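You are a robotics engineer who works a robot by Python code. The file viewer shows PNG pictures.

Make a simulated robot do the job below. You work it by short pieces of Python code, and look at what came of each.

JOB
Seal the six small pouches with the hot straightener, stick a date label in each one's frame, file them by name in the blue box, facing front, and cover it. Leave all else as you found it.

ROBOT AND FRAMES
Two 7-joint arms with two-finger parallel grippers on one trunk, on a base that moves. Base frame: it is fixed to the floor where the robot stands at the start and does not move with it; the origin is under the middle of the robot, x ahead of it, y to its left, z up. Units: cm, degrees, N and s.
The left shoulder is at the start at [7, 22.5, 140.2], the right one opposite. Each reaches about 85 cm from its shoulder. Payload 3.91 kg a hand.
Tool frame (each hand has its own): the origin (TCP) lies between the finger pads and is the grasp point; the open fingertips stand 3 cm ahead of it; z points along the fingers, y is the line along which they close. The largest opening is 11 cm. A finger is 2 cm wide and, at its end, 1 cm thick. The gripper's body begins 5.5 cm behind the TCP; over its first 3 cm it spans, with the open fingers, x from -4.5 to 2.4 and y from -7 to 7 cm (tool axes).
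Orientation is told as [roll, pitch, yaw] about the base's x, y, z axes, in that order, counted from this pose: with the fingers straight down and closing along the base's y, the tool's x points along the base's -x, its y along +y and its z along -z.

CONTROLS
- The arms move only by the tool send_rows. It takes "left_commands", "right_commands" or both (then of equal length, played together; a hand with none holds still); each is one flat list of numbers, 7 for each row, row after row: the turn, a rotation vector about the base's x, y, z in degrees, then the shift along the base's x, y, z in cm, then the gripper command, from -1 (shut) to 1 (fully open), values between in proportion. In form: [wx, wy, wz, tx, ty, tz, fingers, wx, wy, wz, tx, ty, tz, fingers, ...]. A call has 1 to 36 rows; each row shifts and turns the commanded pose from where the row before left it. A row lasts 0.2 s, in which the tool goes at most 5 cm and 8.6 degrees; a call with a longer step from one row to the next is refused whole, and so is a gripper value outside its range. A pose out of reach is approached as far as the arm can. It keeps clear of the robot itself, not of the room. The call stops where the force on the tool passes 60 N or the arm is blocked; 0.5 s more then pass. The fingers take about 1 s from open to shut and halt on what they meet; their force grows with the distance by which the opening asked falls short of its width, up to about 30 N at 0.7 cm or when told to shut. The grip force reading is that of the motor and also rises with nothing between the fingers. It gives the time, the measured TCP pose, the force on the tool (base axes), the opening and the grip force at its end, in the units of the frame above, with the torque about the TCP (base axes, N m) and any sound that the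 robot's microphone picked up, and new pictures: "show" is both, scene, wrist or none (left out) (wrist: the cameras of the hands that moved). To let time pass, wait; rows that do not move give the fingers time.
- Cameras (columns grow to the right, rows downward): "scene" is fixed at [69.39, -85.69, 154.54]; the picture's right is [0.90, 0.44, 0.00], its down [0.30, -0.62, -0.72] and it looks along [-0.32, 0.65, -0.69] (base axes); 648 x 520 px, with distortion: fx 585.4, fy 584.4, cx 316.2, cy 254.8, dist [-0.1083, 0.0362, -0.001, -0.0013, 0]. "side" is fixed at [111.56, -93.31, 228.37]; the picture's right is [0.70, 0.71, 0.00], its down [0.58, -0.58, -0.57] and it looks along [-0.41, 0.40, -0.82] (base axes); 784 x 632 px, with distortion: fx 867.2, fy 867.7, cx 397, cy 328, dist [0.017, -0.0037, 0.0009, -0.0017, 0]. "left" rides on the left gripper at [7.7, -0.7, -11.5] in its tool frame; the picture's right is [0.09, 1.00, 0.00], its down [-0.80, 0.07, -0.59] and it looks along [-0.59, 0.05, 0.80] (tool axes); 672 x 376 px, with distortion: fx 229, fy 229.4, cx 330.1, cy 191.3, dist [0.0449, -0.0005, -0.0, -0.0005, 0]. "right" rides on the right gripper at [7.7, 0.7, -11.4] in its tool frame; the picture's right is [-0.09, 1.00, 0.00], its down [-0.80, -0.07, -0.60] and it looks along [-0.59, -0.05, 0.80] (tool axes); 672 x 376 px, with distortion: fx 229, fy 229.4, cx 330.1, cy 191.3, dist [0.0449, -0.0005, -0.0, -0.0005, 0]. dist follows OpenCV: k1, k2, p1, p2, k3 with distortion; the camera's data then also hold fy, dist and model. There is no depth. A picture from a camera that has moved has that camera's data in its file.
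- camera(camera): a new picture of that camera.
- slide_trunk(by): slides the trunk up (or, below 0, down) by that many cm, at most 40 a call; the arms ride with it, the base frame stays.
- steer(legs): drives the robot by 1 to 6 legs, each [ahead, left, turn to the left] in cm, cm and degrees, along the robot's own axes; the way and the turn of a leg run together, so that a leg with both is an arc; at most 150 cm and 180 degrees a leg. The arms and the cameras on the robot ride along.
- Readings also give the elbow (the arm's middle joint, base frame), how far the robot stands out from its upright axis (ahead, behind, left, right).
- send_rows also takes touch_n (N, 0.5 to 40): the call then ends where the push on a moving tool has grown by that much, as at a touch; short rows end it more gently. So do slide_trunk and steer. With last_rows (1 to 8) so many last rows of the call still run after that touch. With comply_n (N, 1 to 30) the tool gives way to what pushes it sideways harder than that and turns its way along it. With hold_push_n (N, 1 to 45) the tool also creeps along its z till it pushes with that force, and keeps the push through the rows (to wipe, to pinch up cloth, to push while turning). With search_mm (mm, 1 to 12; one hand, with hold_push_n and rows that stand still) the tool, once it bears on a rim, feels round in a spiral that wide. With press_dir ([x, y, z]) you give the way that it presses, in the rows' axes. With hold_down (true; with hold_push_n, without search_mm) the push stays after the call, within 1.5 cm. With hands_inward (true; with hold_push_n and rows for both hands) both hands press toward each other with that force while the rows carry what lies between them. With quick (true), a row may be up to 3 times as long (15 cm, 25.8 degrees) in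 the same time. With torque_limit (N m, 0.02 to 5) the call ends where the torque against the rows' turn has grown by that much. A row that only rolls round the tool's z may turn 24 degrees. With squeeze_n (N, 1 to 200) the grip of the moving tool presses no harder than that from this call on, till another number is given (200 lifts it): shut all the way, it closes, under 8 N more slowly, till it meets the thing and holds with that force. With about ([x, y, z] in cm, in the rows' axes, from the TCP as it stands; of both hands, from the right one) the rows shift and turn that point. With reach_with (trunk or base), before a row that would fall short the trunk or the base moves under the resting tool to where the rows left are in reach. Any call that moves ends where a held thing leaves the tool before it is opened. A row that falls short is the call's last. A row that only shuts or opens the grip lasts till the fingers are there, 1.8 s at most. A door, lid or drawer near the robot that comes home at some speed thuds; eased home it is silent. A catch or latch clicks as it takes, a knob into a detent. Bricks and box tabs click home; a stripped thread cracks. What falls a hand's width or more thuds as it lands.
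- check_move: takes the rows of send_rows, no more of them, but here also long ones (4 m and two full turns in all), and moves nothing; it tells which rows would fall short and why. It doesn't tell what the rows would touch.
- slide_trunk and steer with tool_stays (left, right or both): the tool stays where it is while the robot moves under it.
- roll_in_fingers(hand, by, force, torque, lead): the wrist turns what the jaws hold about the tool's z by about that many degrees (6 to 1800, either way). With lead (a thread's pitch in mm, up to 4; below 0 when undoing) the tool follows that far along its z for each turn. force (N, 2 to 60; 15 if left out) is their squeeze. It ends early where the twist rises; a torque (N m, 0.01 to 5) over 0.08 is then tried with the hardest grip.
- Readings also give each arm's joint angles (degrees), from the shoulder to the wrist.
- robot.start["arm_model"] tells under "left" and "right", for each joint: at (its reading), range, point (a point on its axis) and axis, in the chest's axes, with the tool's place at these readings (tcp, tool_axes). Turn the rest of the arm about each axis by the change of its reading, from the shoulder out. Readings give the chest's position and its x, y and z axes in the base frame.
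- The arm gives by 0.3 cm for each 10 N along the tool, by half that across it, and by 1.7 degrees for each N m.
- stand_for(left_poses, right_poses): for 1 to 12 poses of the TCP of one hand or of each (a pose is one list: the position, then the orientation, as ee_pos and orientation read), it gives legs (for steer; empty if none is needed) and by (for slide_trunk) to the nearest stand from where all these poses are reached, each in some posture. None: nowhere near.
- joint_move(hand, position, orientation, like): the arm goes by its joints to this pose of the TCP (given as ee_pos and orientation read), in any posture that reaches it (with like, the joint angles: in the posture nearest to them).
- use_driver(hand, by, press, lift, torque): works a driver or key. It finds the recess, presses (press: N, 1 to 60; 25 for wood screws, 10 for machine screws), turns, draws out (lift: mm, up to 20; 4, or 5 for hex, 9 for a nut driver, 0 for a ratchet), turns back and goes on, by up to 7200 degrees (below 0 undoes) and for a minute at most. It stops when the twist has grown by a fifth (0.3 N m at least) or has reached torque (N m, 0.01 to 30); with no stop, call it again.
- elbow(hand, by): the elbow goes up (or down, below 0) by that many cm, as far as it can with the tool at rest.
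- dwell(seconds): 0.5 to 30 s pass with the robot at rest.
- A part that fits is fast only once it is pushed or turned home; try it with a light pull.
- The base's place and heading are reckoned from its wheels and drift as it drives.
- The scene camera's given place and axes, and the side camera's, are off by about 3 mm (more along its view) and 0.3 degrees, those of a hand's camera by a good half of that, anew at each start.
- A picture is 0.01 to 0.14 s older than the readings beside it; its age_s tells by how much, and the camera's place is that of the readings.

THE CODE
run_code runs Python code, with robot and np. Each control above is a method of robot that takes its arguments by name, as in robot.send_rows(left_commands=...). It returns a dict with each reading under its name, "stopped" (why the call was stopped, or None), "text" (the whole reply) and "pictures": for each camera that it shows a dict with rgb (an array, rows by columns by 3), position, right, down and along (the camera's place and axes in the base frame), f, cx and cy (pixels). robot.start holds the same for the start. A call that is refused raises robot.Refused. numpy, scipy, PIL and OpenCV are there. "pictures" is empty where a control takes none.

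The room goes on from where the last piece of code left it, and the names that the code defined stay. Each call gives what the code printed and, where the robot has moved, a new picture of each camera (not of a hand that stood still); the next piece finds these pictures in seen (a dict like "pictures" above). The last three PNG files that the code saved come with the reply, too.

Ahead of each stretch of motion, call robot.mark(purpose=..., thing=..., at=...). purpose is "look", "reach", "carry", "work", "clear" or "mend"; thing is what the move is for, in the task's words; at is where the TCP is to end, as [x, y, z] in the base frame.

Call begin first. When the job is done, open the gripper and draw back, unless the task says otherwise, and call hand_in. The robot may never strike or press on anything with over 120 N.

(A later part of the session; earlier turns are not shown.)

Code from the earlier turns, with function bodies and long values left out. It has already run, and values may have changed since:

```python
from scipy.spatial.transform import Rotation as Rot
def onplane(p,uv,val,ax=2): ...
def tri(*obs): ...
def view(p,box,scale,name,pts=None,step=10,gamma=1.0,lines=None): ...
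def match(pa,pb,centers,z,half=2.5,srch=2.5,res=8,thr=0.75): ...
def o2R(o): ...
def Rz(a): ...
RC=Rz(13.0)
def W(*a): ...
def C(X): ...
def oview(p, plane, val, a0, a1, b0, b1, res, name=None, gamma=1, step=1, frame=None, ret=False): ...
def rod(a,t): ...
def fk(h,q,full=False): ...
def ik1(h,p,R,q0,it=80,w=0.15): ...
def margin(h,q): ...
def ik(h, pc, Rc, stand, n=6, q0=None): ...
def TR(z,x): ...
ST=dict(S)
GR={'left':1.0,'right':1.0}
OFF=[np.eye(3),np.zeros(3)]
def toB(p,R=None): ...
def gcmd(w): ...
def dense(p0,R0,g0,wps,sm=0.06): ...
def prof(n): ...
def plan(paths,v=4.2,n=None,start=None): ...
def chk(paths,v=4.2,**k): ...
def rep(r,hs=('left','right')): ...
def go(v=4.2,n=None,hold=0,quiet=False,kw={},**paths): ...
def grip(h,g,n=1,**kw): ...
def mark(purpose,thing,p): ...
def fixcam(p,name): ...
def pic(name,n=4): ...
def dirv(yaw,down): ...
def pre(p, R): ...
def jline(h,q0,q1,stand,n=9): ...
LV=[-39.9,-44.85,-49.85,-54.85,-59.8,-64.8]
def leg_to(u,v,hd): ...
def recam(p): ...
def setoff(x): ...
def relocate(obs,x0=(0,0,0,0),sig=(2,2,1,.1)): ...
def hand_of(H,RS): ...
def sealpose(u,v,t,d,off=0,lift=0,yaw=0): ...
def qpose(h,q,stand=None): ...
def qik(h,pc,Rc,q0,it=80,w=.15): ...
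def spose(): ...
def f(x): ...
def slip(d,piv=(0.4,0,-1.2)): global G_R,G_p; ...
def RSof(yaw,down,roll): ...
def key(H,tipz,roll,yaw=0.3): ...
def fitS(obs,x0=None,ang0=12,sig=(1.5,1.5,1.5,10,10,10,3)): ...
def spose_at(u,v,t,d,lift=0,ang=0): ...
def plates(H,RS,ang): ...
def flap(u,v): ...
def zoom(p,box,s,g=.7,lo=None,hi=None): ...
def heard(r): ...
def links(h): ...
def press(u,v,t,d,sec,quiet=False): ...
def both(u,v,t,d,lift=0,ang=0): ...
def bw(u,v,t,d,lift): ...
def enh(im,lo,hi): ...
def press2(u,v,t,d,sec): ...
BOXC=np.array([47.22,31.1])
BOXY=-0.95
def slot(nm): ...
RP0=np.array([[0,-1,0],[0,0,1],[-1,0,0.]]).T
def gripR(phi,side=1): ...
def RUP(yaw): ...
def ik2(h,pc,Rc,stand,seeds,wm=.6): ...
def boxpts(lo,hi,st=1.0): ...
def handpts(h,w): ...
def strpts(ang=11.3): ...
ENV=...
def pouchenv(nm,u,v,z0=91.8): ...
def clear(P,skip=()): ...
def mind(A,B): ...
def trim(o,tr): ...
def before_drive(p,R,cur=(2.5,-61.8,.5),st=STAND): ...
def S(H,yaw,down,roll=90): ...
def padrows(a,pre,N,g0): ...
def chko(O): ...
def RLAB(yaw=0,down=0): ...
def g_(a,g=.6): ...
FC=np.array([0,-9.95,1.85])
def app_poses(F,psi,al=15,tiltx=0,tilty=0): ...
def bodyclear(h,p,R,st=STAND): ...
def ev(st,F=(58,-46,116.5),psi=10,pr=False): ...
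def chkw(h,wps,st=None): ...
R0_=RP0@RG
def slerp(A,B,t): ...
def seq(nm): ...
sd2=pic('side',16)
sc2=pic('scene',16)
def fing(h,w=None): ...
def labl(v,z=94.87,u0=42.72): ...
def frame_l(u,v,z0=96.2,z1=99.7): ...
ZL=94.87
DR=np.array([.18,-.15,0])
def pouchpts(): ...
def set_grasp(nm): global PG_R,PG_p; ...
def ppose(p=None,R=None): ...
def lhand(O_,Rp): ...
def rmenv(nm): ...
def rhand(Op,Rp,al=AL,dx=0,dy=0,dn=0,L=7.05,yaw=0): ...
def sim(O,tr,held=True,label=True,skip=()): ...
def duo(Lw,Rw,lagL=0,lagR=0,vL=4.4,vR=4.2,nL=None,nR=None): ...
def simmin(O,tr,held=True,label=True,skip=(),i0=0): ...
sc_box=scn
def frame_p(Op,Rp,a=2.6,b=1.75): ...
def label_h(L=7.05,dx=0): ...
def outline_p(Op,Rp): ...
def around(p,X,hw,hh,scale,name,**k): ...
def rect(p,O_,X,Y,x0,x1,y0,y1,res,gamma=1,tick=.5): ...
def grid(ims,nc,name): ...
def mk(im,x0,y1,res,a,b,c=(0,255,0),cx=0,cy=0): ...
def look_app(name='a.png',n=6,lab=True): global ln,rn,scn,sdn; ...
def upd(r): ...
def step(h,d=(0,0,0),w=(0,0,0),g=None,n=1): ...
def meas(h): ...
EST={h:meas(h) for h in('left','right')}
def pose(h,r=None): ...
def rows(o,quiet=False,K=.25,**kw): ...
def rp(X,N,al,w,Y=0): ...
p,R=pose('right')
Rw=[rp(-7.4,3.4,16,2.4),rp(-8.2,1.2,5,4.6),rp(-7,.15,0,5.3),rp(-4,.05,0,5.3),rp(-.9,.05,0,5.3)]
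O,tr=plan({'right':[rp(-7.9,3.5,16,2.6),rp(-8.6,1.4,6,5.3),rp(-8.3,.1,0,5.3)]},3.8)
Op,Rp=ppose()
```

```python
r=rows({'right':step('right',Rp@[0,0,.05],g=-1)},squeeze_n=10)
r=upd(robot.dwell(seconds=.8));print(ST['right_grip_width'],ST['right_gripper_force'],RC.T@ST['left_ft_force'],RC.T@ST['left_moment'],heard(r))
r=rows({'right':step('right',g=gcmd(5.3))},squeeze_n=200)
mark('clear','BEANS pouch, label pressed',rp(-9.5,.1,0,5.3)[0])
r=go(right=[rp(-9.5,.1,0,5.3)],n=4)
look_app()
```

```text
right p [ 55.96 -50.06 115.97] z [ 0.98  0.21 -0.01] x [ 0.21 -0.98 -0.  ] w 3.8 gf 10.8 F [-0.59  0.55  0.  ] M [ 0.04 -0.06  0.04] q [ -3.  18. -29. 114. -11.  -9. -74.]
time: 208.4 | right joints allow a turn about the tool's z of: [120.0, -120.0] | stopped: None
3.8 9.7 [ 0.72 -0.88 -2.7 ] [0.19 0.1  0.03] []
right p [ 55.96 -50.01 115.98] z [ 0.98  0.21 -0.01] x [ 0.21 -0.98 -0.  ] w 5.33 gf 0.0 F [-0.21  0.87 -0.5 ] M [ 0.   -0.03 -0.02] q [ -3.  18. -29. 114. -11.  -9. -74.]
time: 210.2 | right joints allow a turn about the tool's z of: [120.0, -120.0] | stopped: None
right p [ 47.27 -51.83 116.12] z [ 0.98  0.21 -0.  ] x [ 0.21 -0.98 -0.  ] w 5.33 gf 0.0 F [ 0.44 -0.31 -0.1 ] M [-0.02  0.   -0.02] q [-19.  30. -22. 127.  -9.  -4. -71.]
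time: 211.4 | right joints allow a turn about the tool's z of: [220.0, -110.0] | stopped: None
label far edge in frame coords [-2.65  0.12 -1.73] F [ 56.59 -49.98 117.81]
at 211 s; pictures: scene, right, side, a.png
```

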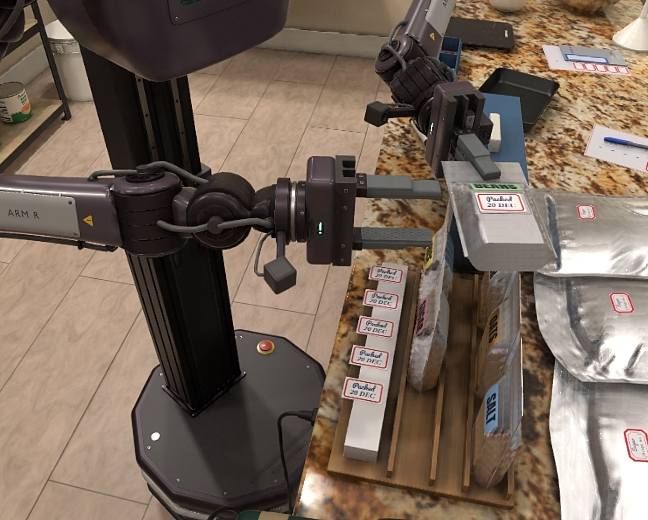

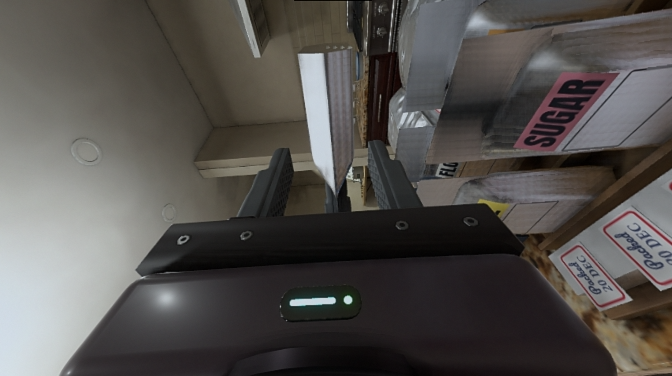

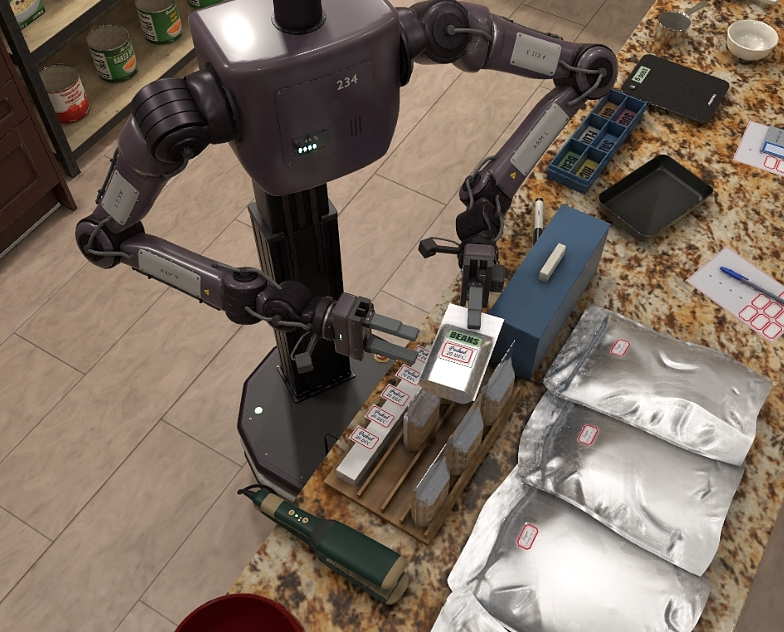

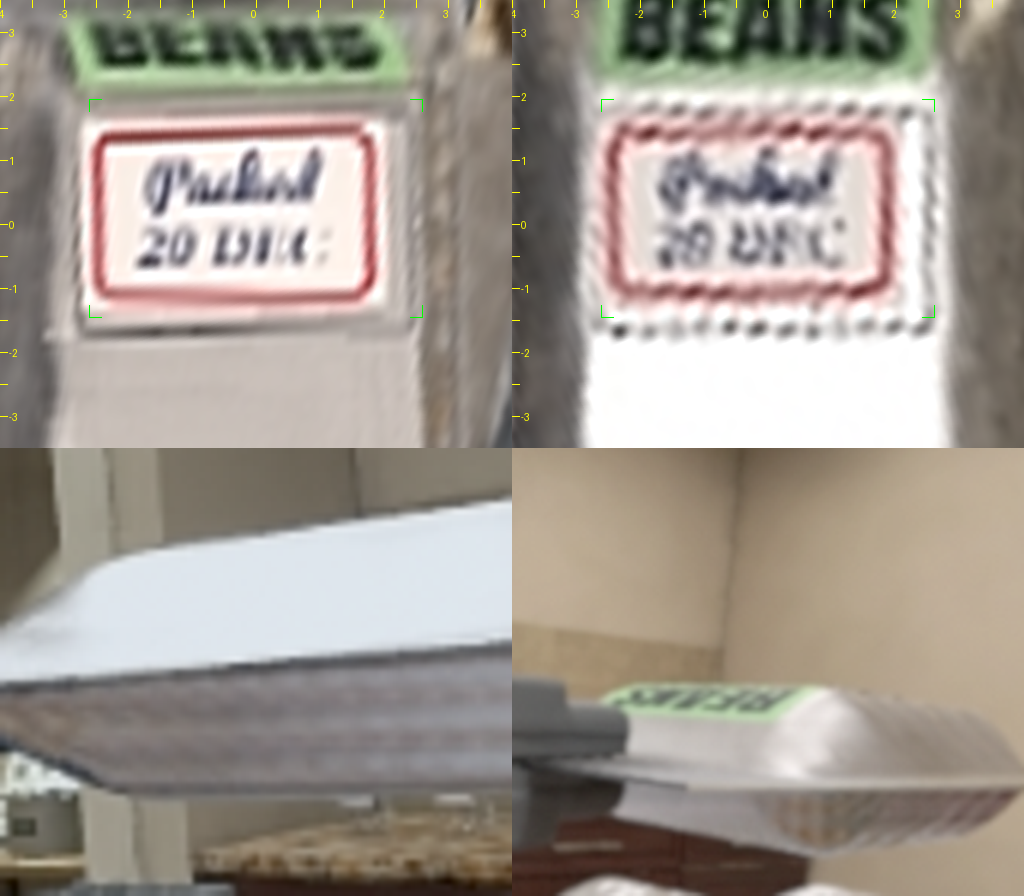

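```python
ENV['tray']=((54,14,90.9),(80,45,96));ENV['scale']=((42,48,90.9),(66,72,94))
def upright(a,b,zb,yaw=None):
    Rp=Rz(BOXY if yaw is None else yaw)@RP0;return lhand(np.array([a,b,zb+16.1]),Rp)
def to_box(nm,zb=96.4):
    a,b=slot(nm);A=pose('left');E=upright(a,b,zb)
    return [(np.array([61,-27,119.5]),slerp(A[1],R0_,.22),-1),(np.array([63.5,-12,122]),slerp(A[1],R0_,.55),-1),(np.array([61,4,123]),slerp(A[1],R0_,.85),-1),(np.array([(a+53)/2+2,b-6.5,120.5]) ,E[1],-1),(E[0]+[.3,-.5,3],E[1],-1),(E[0],E[1],-1)]
def to_label(i):
    p,R=pose('right')
    return [(np.array([39,(p[1]+LV[i])/2-1,112]),RLAB(5),gcmd(3)),(np.array([36.5,LV[i],99]),RLAB(),gcmd(1.6)),(np.array([38.5,LV[i],ZL])+DR,RLAB(),gcmd(1.6))]
Lw=to_box('BEANS');Rw=to_label(4)
O,tr=duo(Lw,Rw,vL=4.6)
simmin(O,tr,label=False);chko(O)
view(sc_box,(400,25,470,115),11,'a.png',gamma=.7)
```

```text
P [6.2, 6.3, 6.4, 6.3, 5.9, 5.3, 4.6, 4.8, 5.5, 4.7, 1.6, 0.8, 1.0, 2.5, 2.2, 2.9, 3.3, 5.4, 8.8, 8.8, 7.4, 4.9, 2.5, 1.2] (0.8, 'knob')
left [2.5, 3.1, 4.9, 5.9, 6.4, 7.0, 8.3, 9.8, 11.7, 12.0, 12.3, 12.6, 13.6, 14.5, 14.6, 15.2, 16.5, 17.4, 18.4, 19.8, 19.9, 17.3, 14.9, 13.6] (2.5, 'RICE_f')
right [4.9, 5.2, 6.2, 8.0, 10.1, 9.5, 8.1, 6.3, 4.5, 2.8, 1.7, 1.7, 1.7, 1.7, 1.7, 1.7, 1.7, 1.7, 1.7, 1.7, 1.7, 1.7, 1.7, 1.7] (1.7, 'board')
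LR [2.6, 4.0, 6.7, 11.0, 16.7, 21.8, 26.5, 31.2, 35.4, 38.4, 41.1, 43.7, 46.9, 50.2, 53.8, 57.6, 61.1, 63.7, 66.1, 68.7, 70.7, 72.3, 72.8, 72.9]
every row is in reach
at 211 s; pictures: scene, side, a.png
```

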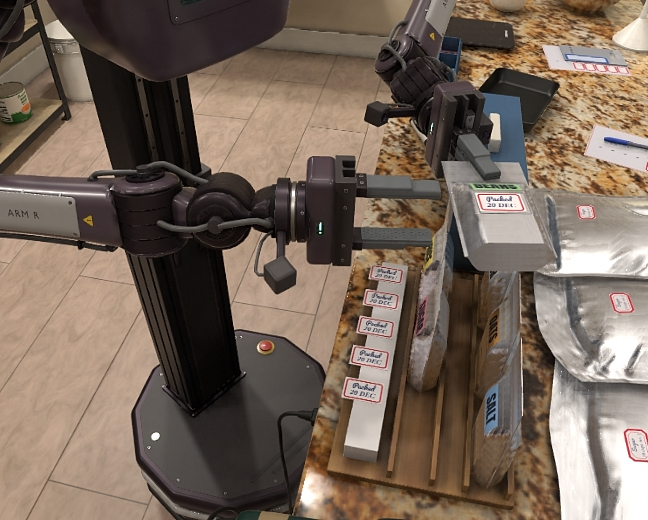

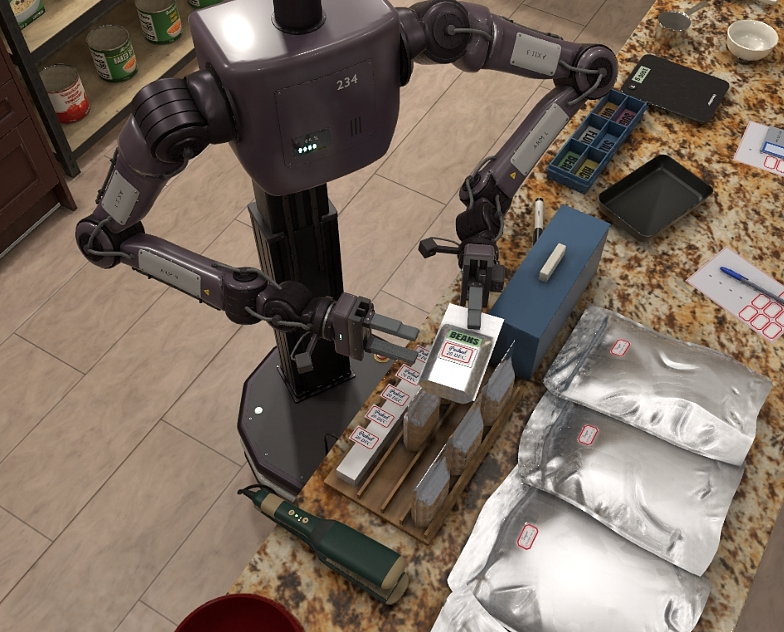

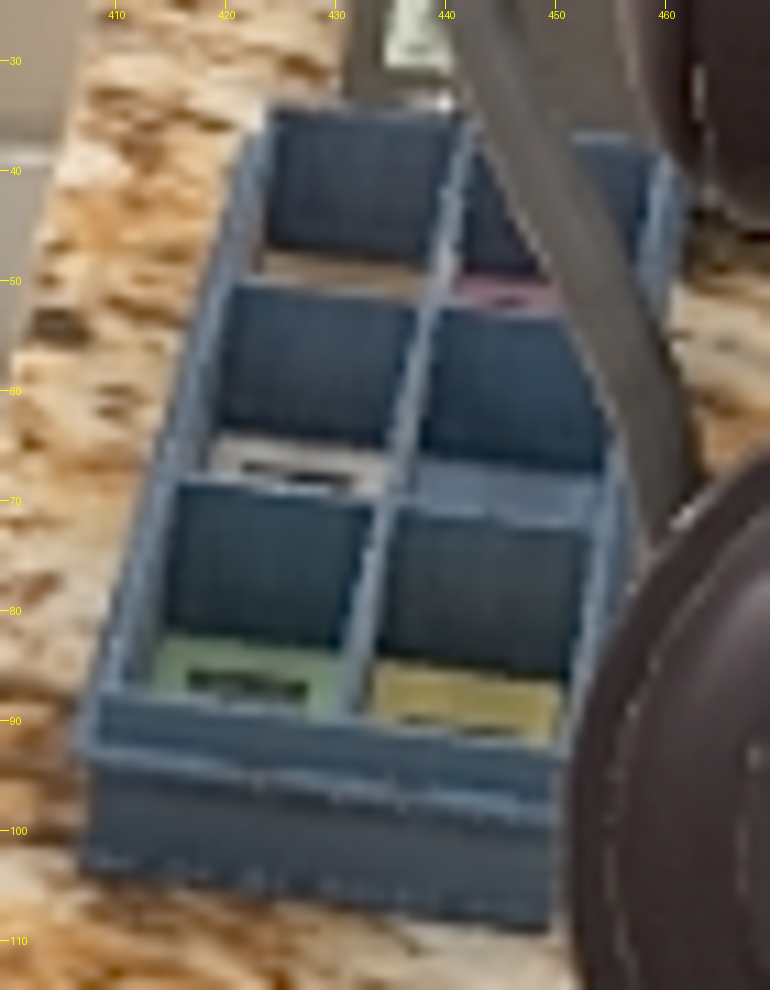

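```python
def to_box(nm,zb=96.4):
    a,b=slot(nm);A=pose('left');E=upright(a,b,zb)
    return [(np.array([61,-27,120.5]),slerp(A[1],R0_,.2),-1),(np.array([64,-12,124]),slerp(A[1],R0_,.5),-1),(np.array([62,4,124.5]),slerp(A[1],R0_,.82),-1),(np.array([(a+53)/2+2,b-6,121]) ,E[1],-1),(E[0]+[.3,-.5,3],E[1],-1),(E[0],E[1],-1)]
Lw=to_box('BEANS');O,tr=duo(Lw,Rw,vL=4.6)
simmin(O,tr,label=False)
txt=robot.check_move(**{h+'_commands':[float(x) for x in a.ravel()] for h,a in O.items()})['text'];print(txt)
if txt.startswith('every'):
    mark('carry','BEANS pouch to its slot in the blue box',Lw[-1][0])
    r=rows(O)
    ln=pic('left',8);scn=pic('scene',8);sdn=pic('side',8)
    def boxlines(z=95.1):
        M=Rz(BOXY);c=np.r_[BOXC,z];L=[]
        for a in(-4.4,0,4.4): L.append([W(c+M@[a,b,0]) for b in(-14.93,14.93)])
        for b in(-14.93,-4.98,4.98,14.93): L.append([W(c+M@[a,b,0]) for a in(-4.4,4.4)])
        return L
    def bottom_p(Op,Rp): return [W(Op+Rp@np.array([x,-16.1,n])) for x,n in[(-4.6,0),(-2.8,1.87),(2.8,1.87),(4.6,0),(2.8,-1.87),(-2.8,-1.87),(-4.6,0)]]
    Op,Rp=ppose()
    view(ln,(250,0,450,170),5,'a.png',gamma=.7,lines=boxlines()+[bottom_p(Op,Rp)])
    view(scn,(390,10,470,115),9,'b.png',gamma=.7,lines=boxlines()+[bottom_p(Op,Rp)])
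    view(sdn,(530,100,630,200),9,'c.png',gamma=.7,lines=boxlines()+[bottom_p(Op,Rp)])
```

```text
P [6.2, 6.4, 6.7, 6.9, 6.9, 6.6, 6.1, 6.8, 7.8, 5.8, 3.8, 3.0, 3.5, 4.3, 4.0, 4.6, 4.9, 6.4, 9.4, 9.2, 7.6, 4.9, 2.5, 1.2] (1.2, 'box')
left [2.5, 3.2, 5.0, 6.3, 7.1, 8.0, 9.7, 11.5, 13.8, 14.4, 14.5, 14.9, 16.0, 16.2, 16.3, 17.0, 18.0, 18.6, 19.4, 20.4, 20.0, 17.3, 14.9, 13.6] (2.5, 'RICE_f')
right [4.9, 5.2, 6.2, 8.0, 10.1, 9.5, 8.1, 6.3, 4.5, 2.8, 1.7, 1.7, 1.7, 1.7, 1.7, 1.7, 1.7, 1.7, 1.7, 1.7, 1.7, 1.7, 1.7, 1.7] (1.7, 'board')
LR [2.6, 4.0, 6.7, 11.0, 17.0, 22.5, 27.6, 32.8, 37.4, 40.8, 43.7, 46.2, 49.1, 52.1, 55.3, 58.9, 62.1, 64.4, 66.7, 69.2, 70.9, 72.3, 72.8, 72.9]
every row is in reach
left p [ 44.83  21.27 111.94] z [-0.01 -0.26 -0.97] x [ 0.02  0.97 -0.26] w 0.07 gf 30.2 F [-0.1   0.43 -2.7 ] M [-0.02 -0.01  0.01] q [ 40. 140. -97. 107. -39.  39.   4.]
right p [ 38.65 -59.93  94.87] z [ 1.  0. -0.] x [ 0. -1.  0.] w 1.58 gf 0.1 F [-0.6   0.96 -0.4 ] M [ 0.    0.01 -0.02] q [-28.  26. -19.  94.   1.  32. -78.]
time: 216.6 | left joints allow a turn about the tool's z of: [220.0, -180.0] | right joints allow a turn about the tool's z of: [220.0, -120.0] | stopped: None
at 217 s; pictures: scene, right, left, side, a.png, b.png, c.png
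```

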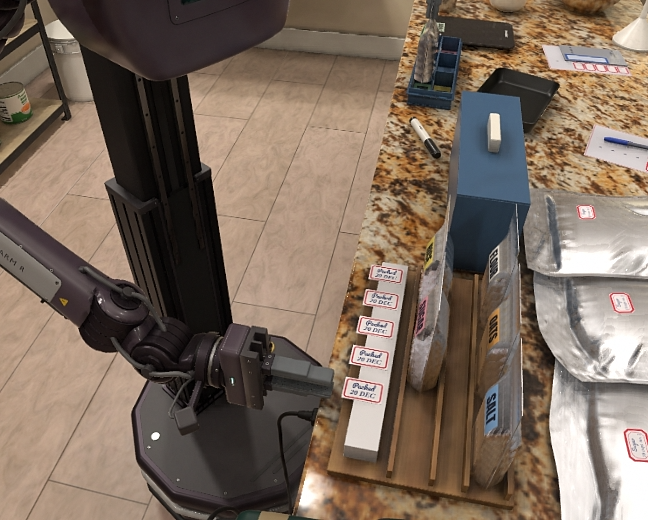

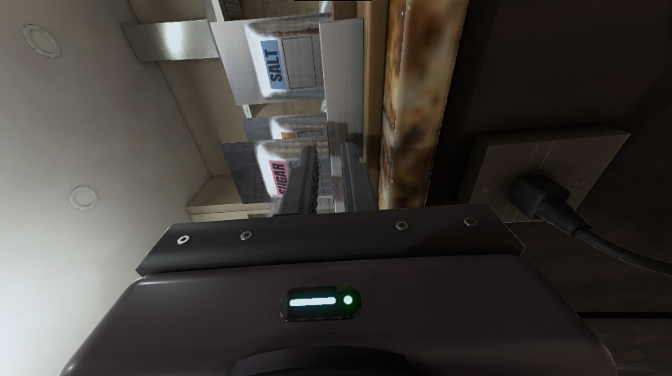

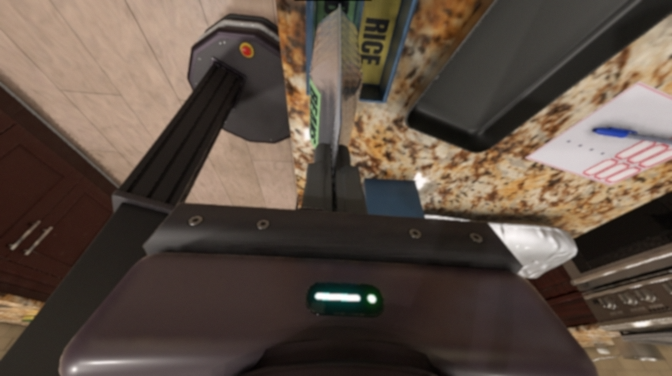

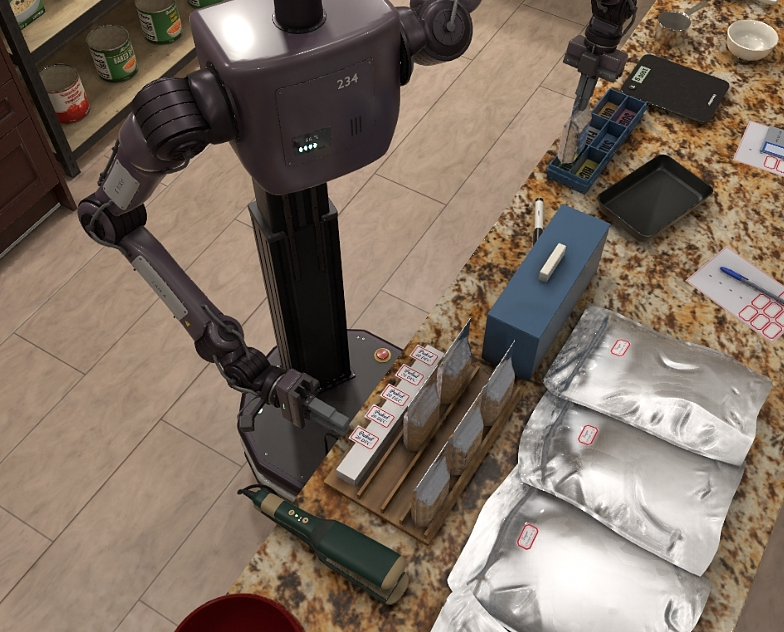

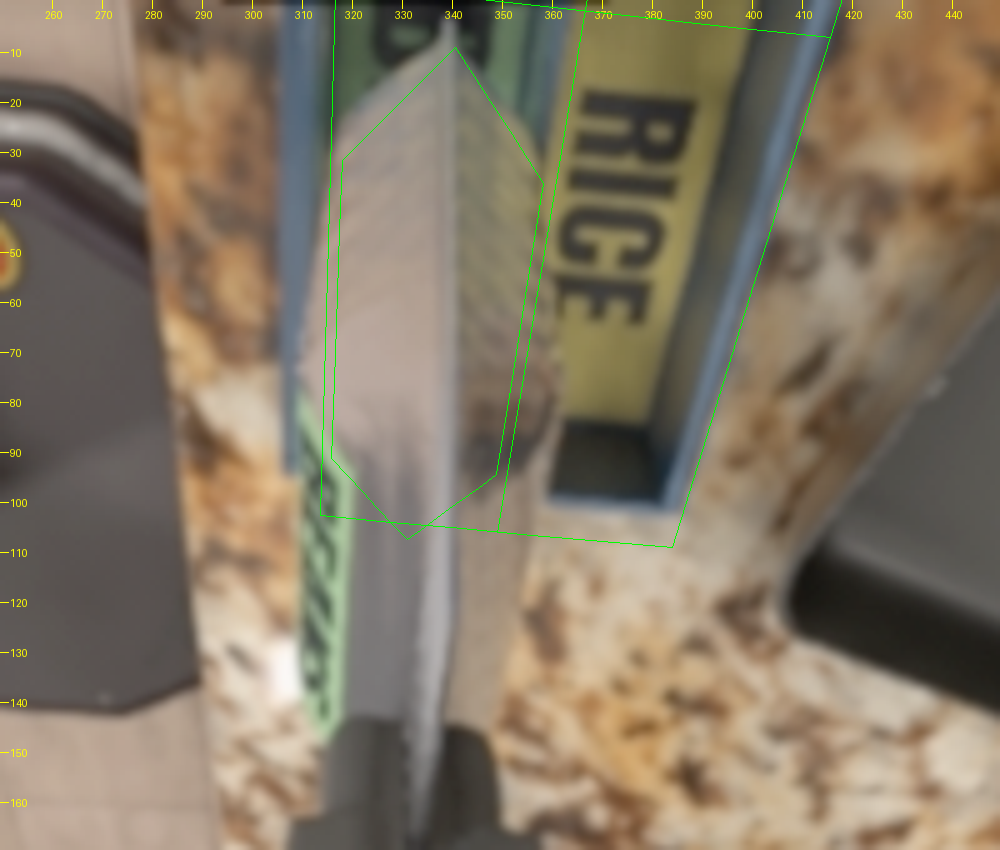

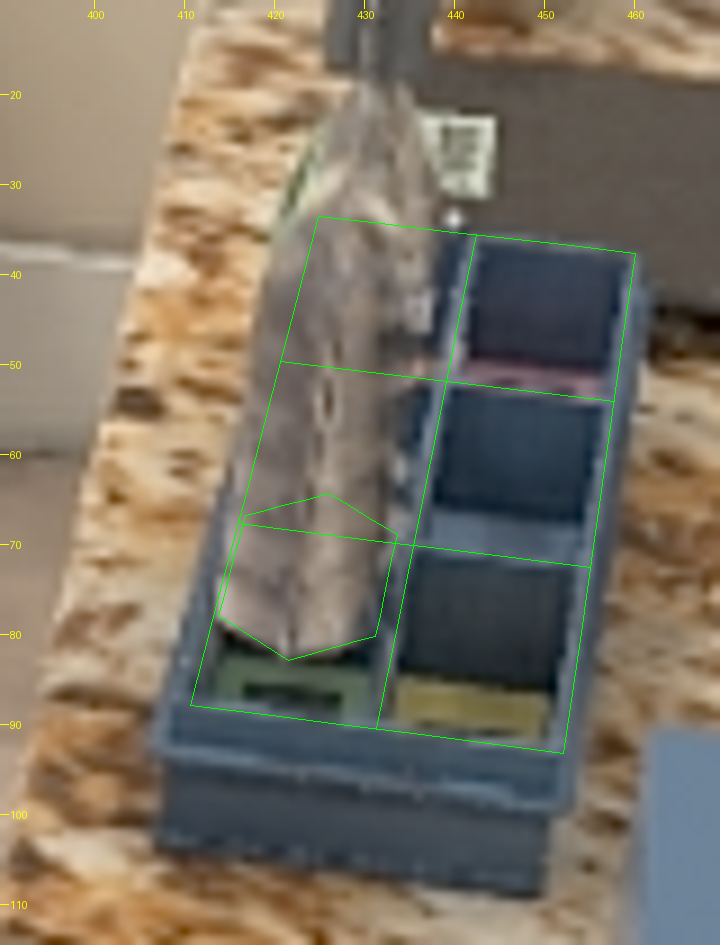

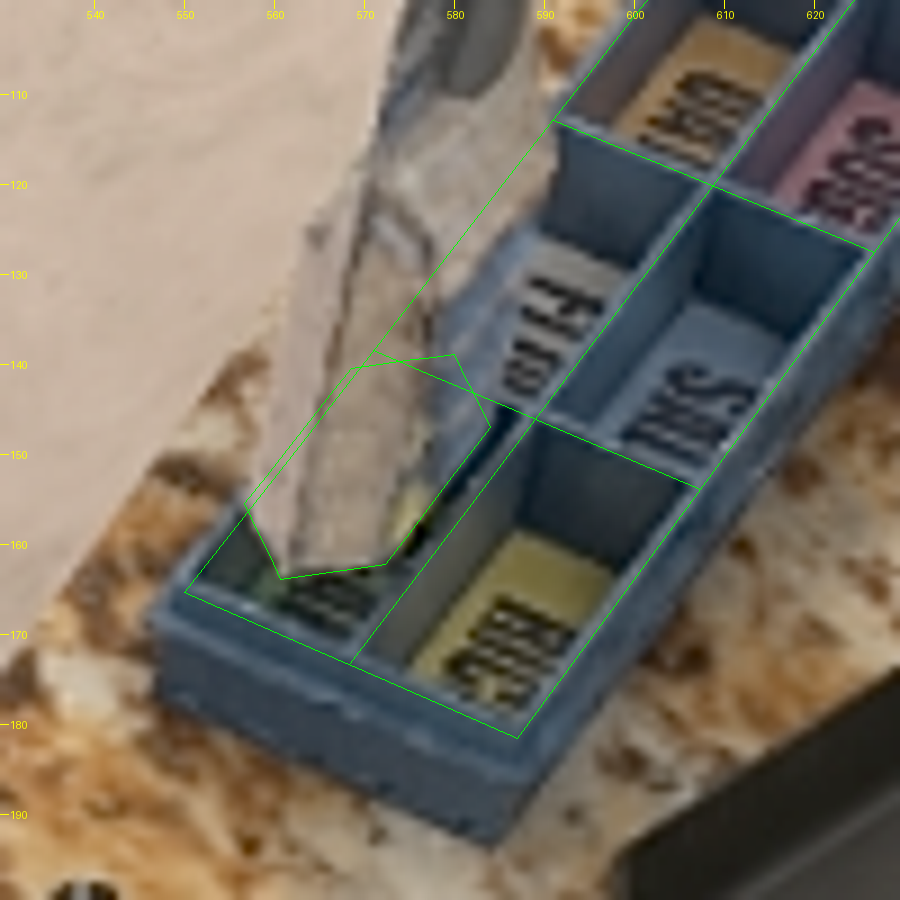

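```python
cs=[W(u,v,0)[:2] for u in(42.5,50,54,57,60) for v in(3,8,12,16,20,24)]
for ref in (sd2,sc2):
    ms=match(ref,ln,cs,90.9,half=2.2,srch=2.0,res=8,thr=.6)
    print([(C(np.r_[m[2],0])[:2].round(0).tolist(),(RC.T@np.r_[m[3],0])[:2].round(2).tolist(),round(float(m[4]),2)) for m in ms])
X,e=tri((ln,(383.7,101)),(scn,(451.7,92.5)),(sdn,(587,181.5)));print(C(X),e)
X,e=tri((ln,(383.7,101)),(sdn,(587,181.5)));print(C(X),e)
view(ln,(290,0,430,120),7.5,'a.png',gamma=.7)
grid([oview(c,'z',90.9,30,0,66,38,18,ret=True,step=2) for c in(ln,sd2)],2,'b.png')
```

```text
[([50.0, 16.0], [0.86, -1.66], 0.77), ([57.0, 12.0], [0.82, -1.74], 0.65), ([60.0, 12.0], [0.03, -1.46], 0.86)]
[([50.0, 3.0], [0.01, 0.26], 0.74), ([54.0, 16.0], [-0.79, 0.43], 0.71)]
[51.23 16.82 94.65] [0.65, 1.0, 0.94]
[51.22 16.77 94.44] [0.18, 0.11]
at 217 s; pictures: a.png, b.png
```

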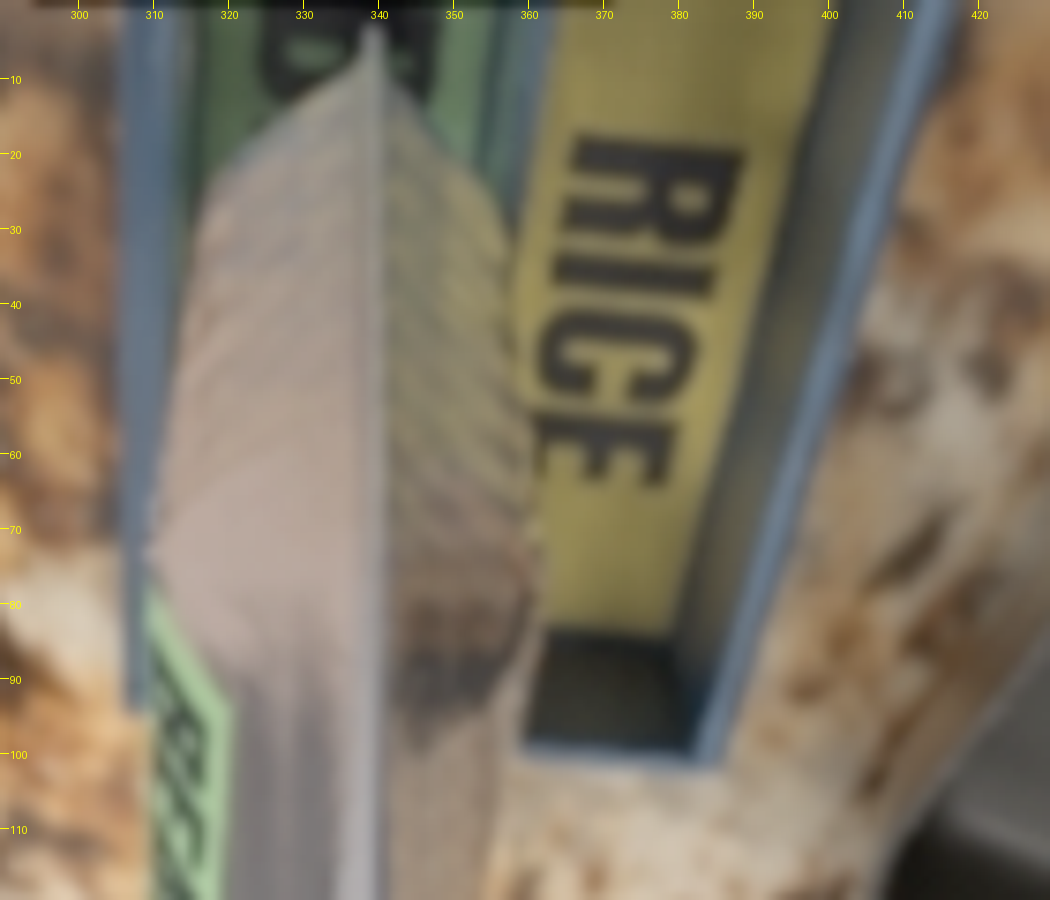

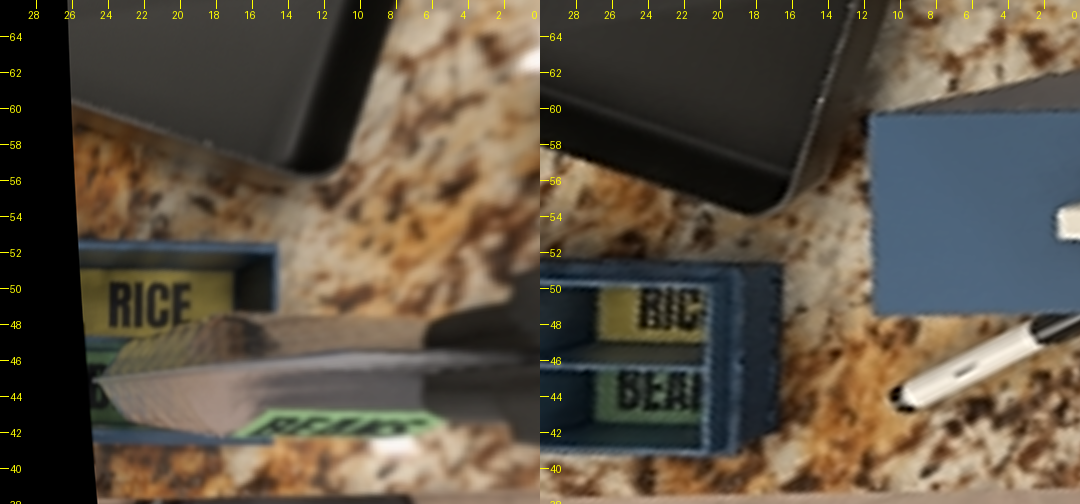

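```python
BOXC=np.array([47.22,31.52])
a,b=slot('BEANS');E=upright(a,b,95.7);p,R=pose('left')
o1,_=plan({'left':[(E[0],E[1],-1)]},n=2)
O={'left':np.r_[o1['left'],step('left',(0,0,-1.2),n=4),step('left',(0,0,-2.5),n=5),step('left',(0,0,-.75),n=3)]}
r=rows(O,touch_n=3)
Op,Rp=ppose();print('bottom',Op-16.1*Rp[:,1])
ln=pic('left',4);sdn=pic('side',6);scn=pic('scene',6)
view(ln,(280,0,440,130),6,'a.png',gamma=.7)
view(sdn,(530,90,650,200),8,'c.png',gamma=.7,lines=boxlines(94.8))
```

```text
left p [ 44.82  21.74 110.66] z [-0.01 -0.26 -0.97] x [ 0.02  0.97 -0.26] w 0.07 gf 29.7 F [-0.52 -0.91 -0.6 ] M [-0.09  0.02 -0.01] q [ 41. 138. -99. 106. -38.  37.   4.]
time: 218.3 | left joints allow a turn about the tool's z of: [220.0, -180.0] | stopped in row 6 (left hand): the force on the tool changed by as much as was asked; the commanded pose now lies on the row's line, as far along as the tool got | stopped: stopped in row 6 (left hand): the force on the tool changed by as much as was asked; the commanded pose now lies on the row's line, as far along as the tool got
bottom [44.79 21.66 95.09]
at 218 s; pictures: scene, left, side, a.png, c.png
```

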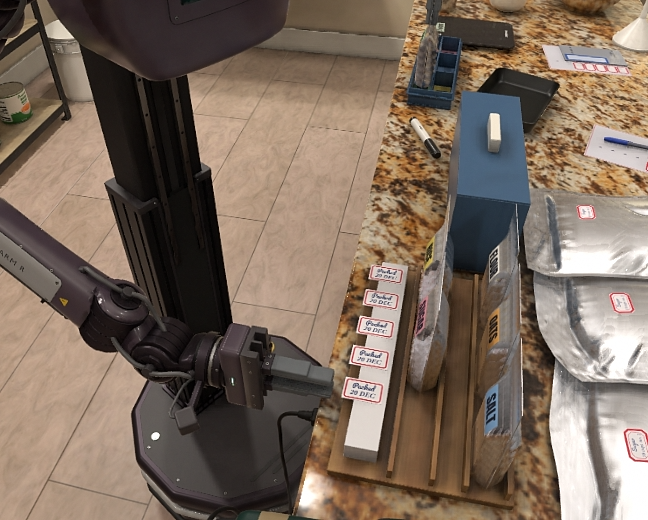

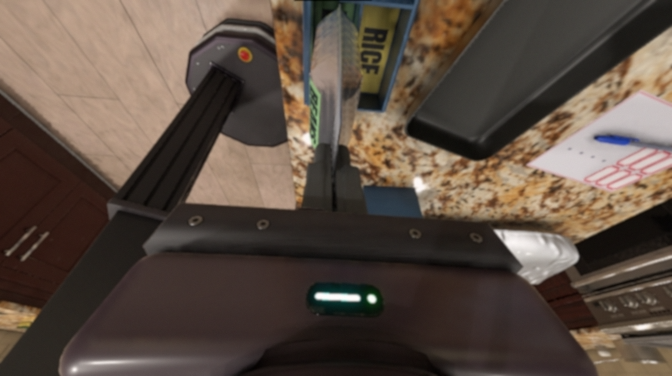

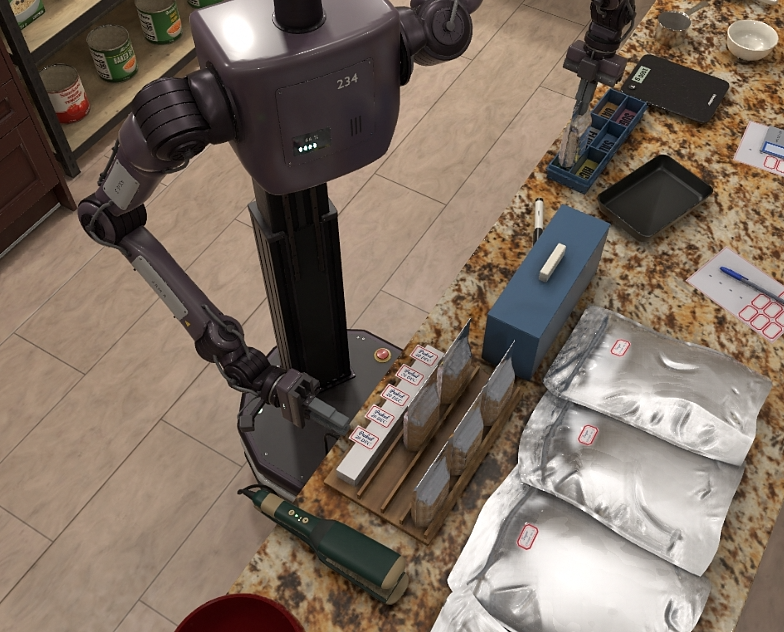

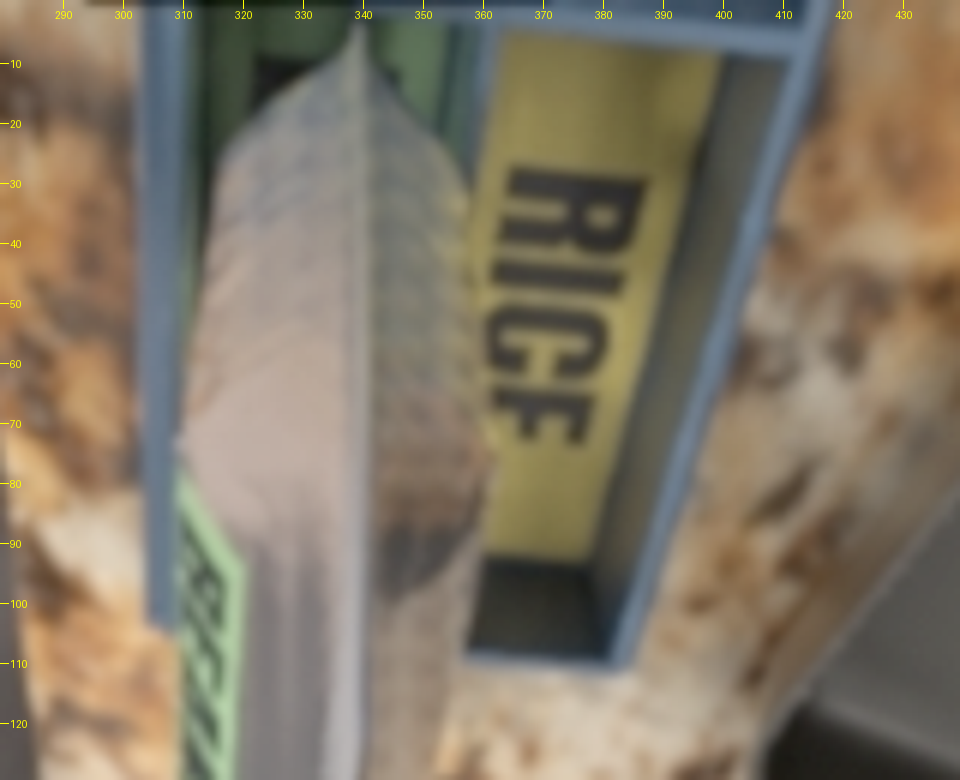

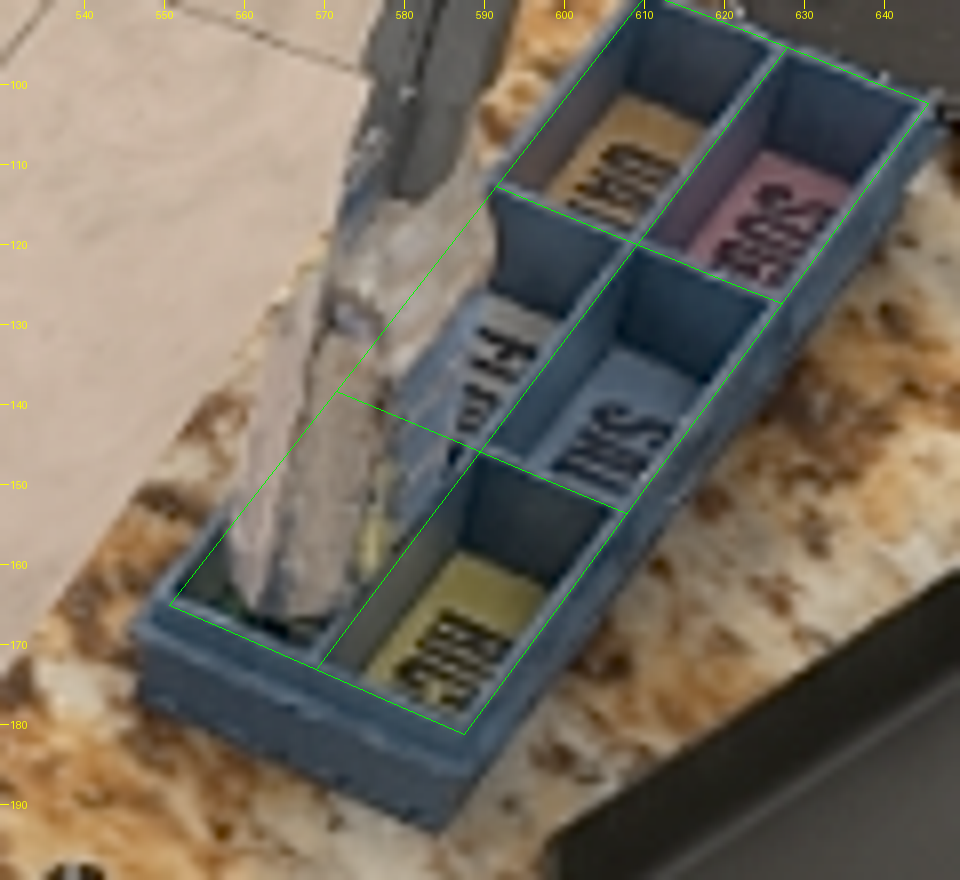

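```python
for z in(95.1,):
    for n_,uv in [('div inner @365',(365,5.3)),('div inner @408',(408,9.2)),('near inner',(370,108.3)),('left inner r10',(311.3,10)),('left inner r50',(310.7,50)),('mid L r12',(358.8,12)),('mid R r12',(362.5,12)),('right inner r12',(410.5,12)),('right inner r105',(381.5,105)),('tip',(339.3,4)),('pouch L',(315.8,28)),('pouch R',(357.3,31))]:
        print(n_,C(onplane(ln,uv,z)))
print(pose('left')[0],C(ln['position']))
ln=pic('left',10)
oview(ln,'z',95.1,28,15,53,41,70,'a.png',gamma=.7,step=.5)
```

```text
div inner @365 [47.07 26.49 95.1 ]
div inner @408 [50.77 26.47 95.1 ]
near inner [49.5  17.19 95.1 ]
left inner r10 [42.53 25.84 95.1 ]
left inner r50 [42.48 22.8  95.1 ]
mid L r12 [46.62 26.02 95.1 ]
mid R r12 [46.94 26.04 95.1 ]
right inner r12 [51.04 26.3  95.1 ]
right inner r105 [50.75 17.71 95.1 ]
tip [44.89 26.42 95.1 ]
pouch L [42.94 24.6  95.1 ]
pouch R [46.73 24.67 95.1 ]
[ 44.82  21.74 110.66] [ 44.18  32.14 119.87]
at 218 s; pictures: a.png
```

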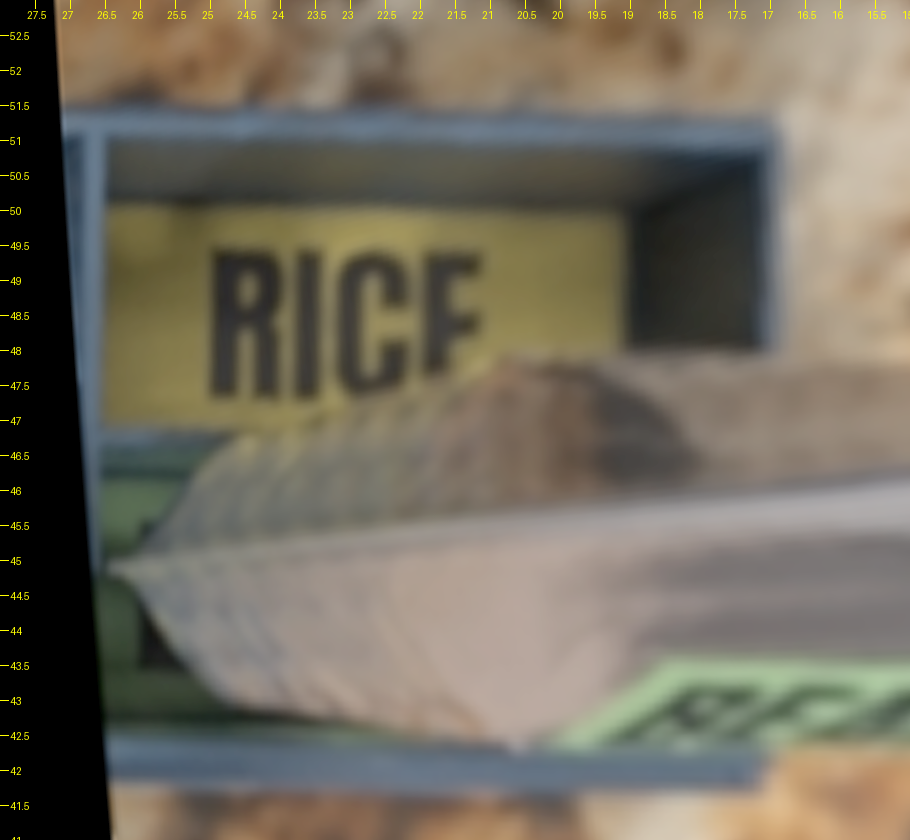

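```python
BOXC=np.array([46.9,31.45])
O={'left':np.r_[step('left',(-.12,-.03,.2)),step('left',(-.15,-.03,0)),step('left',(0,0,-.9),n=3),step('left',(0,0,-2.5),n=5),step('left',(0,0,-.7),n=3)]}
r=rows(O,touch_n=3)
Op,Rp=ppose();print('bottom',Op-16.1*Rp[:,1])
ln=pic('left',6);sdn=pic('side',6)
oview(ln,'z',95.1,28,15,53,41,70,'a.png',gamma=.7,step=.5)
view(sdn,(530,90,650,200),8,'c.png',gamma=.7)
```

```text
left p [ 44.61  21.5  107.  ] z [-0.01 -0.26 -0.97] x [ 0.02  0.97 -0.26] w 0.07 gf 29.8 F [ 0.73 -0.37 -0.2 ] M [-0.05 -0.03  0.01] q [  44.  134. -104.  104.  -34.   34.    4.]
time: 221.4 | left joints allow a turn about the tool's z of: [220.0, -190.0] | stopped in row 13 (left hand): the force on the tool changed by as much as was asked; the commanded pose now lies on the row's line, as far along as the tool got | stopped: stopped in row 13 (left hand): the force on the tool changed by as much as was asked; the commanded pose now lies on the row's line, as far along as the tool got
bottom [44.58 21.45 91.43]
at 221 s; pictures: scene, left, side, a.png, c.png
```

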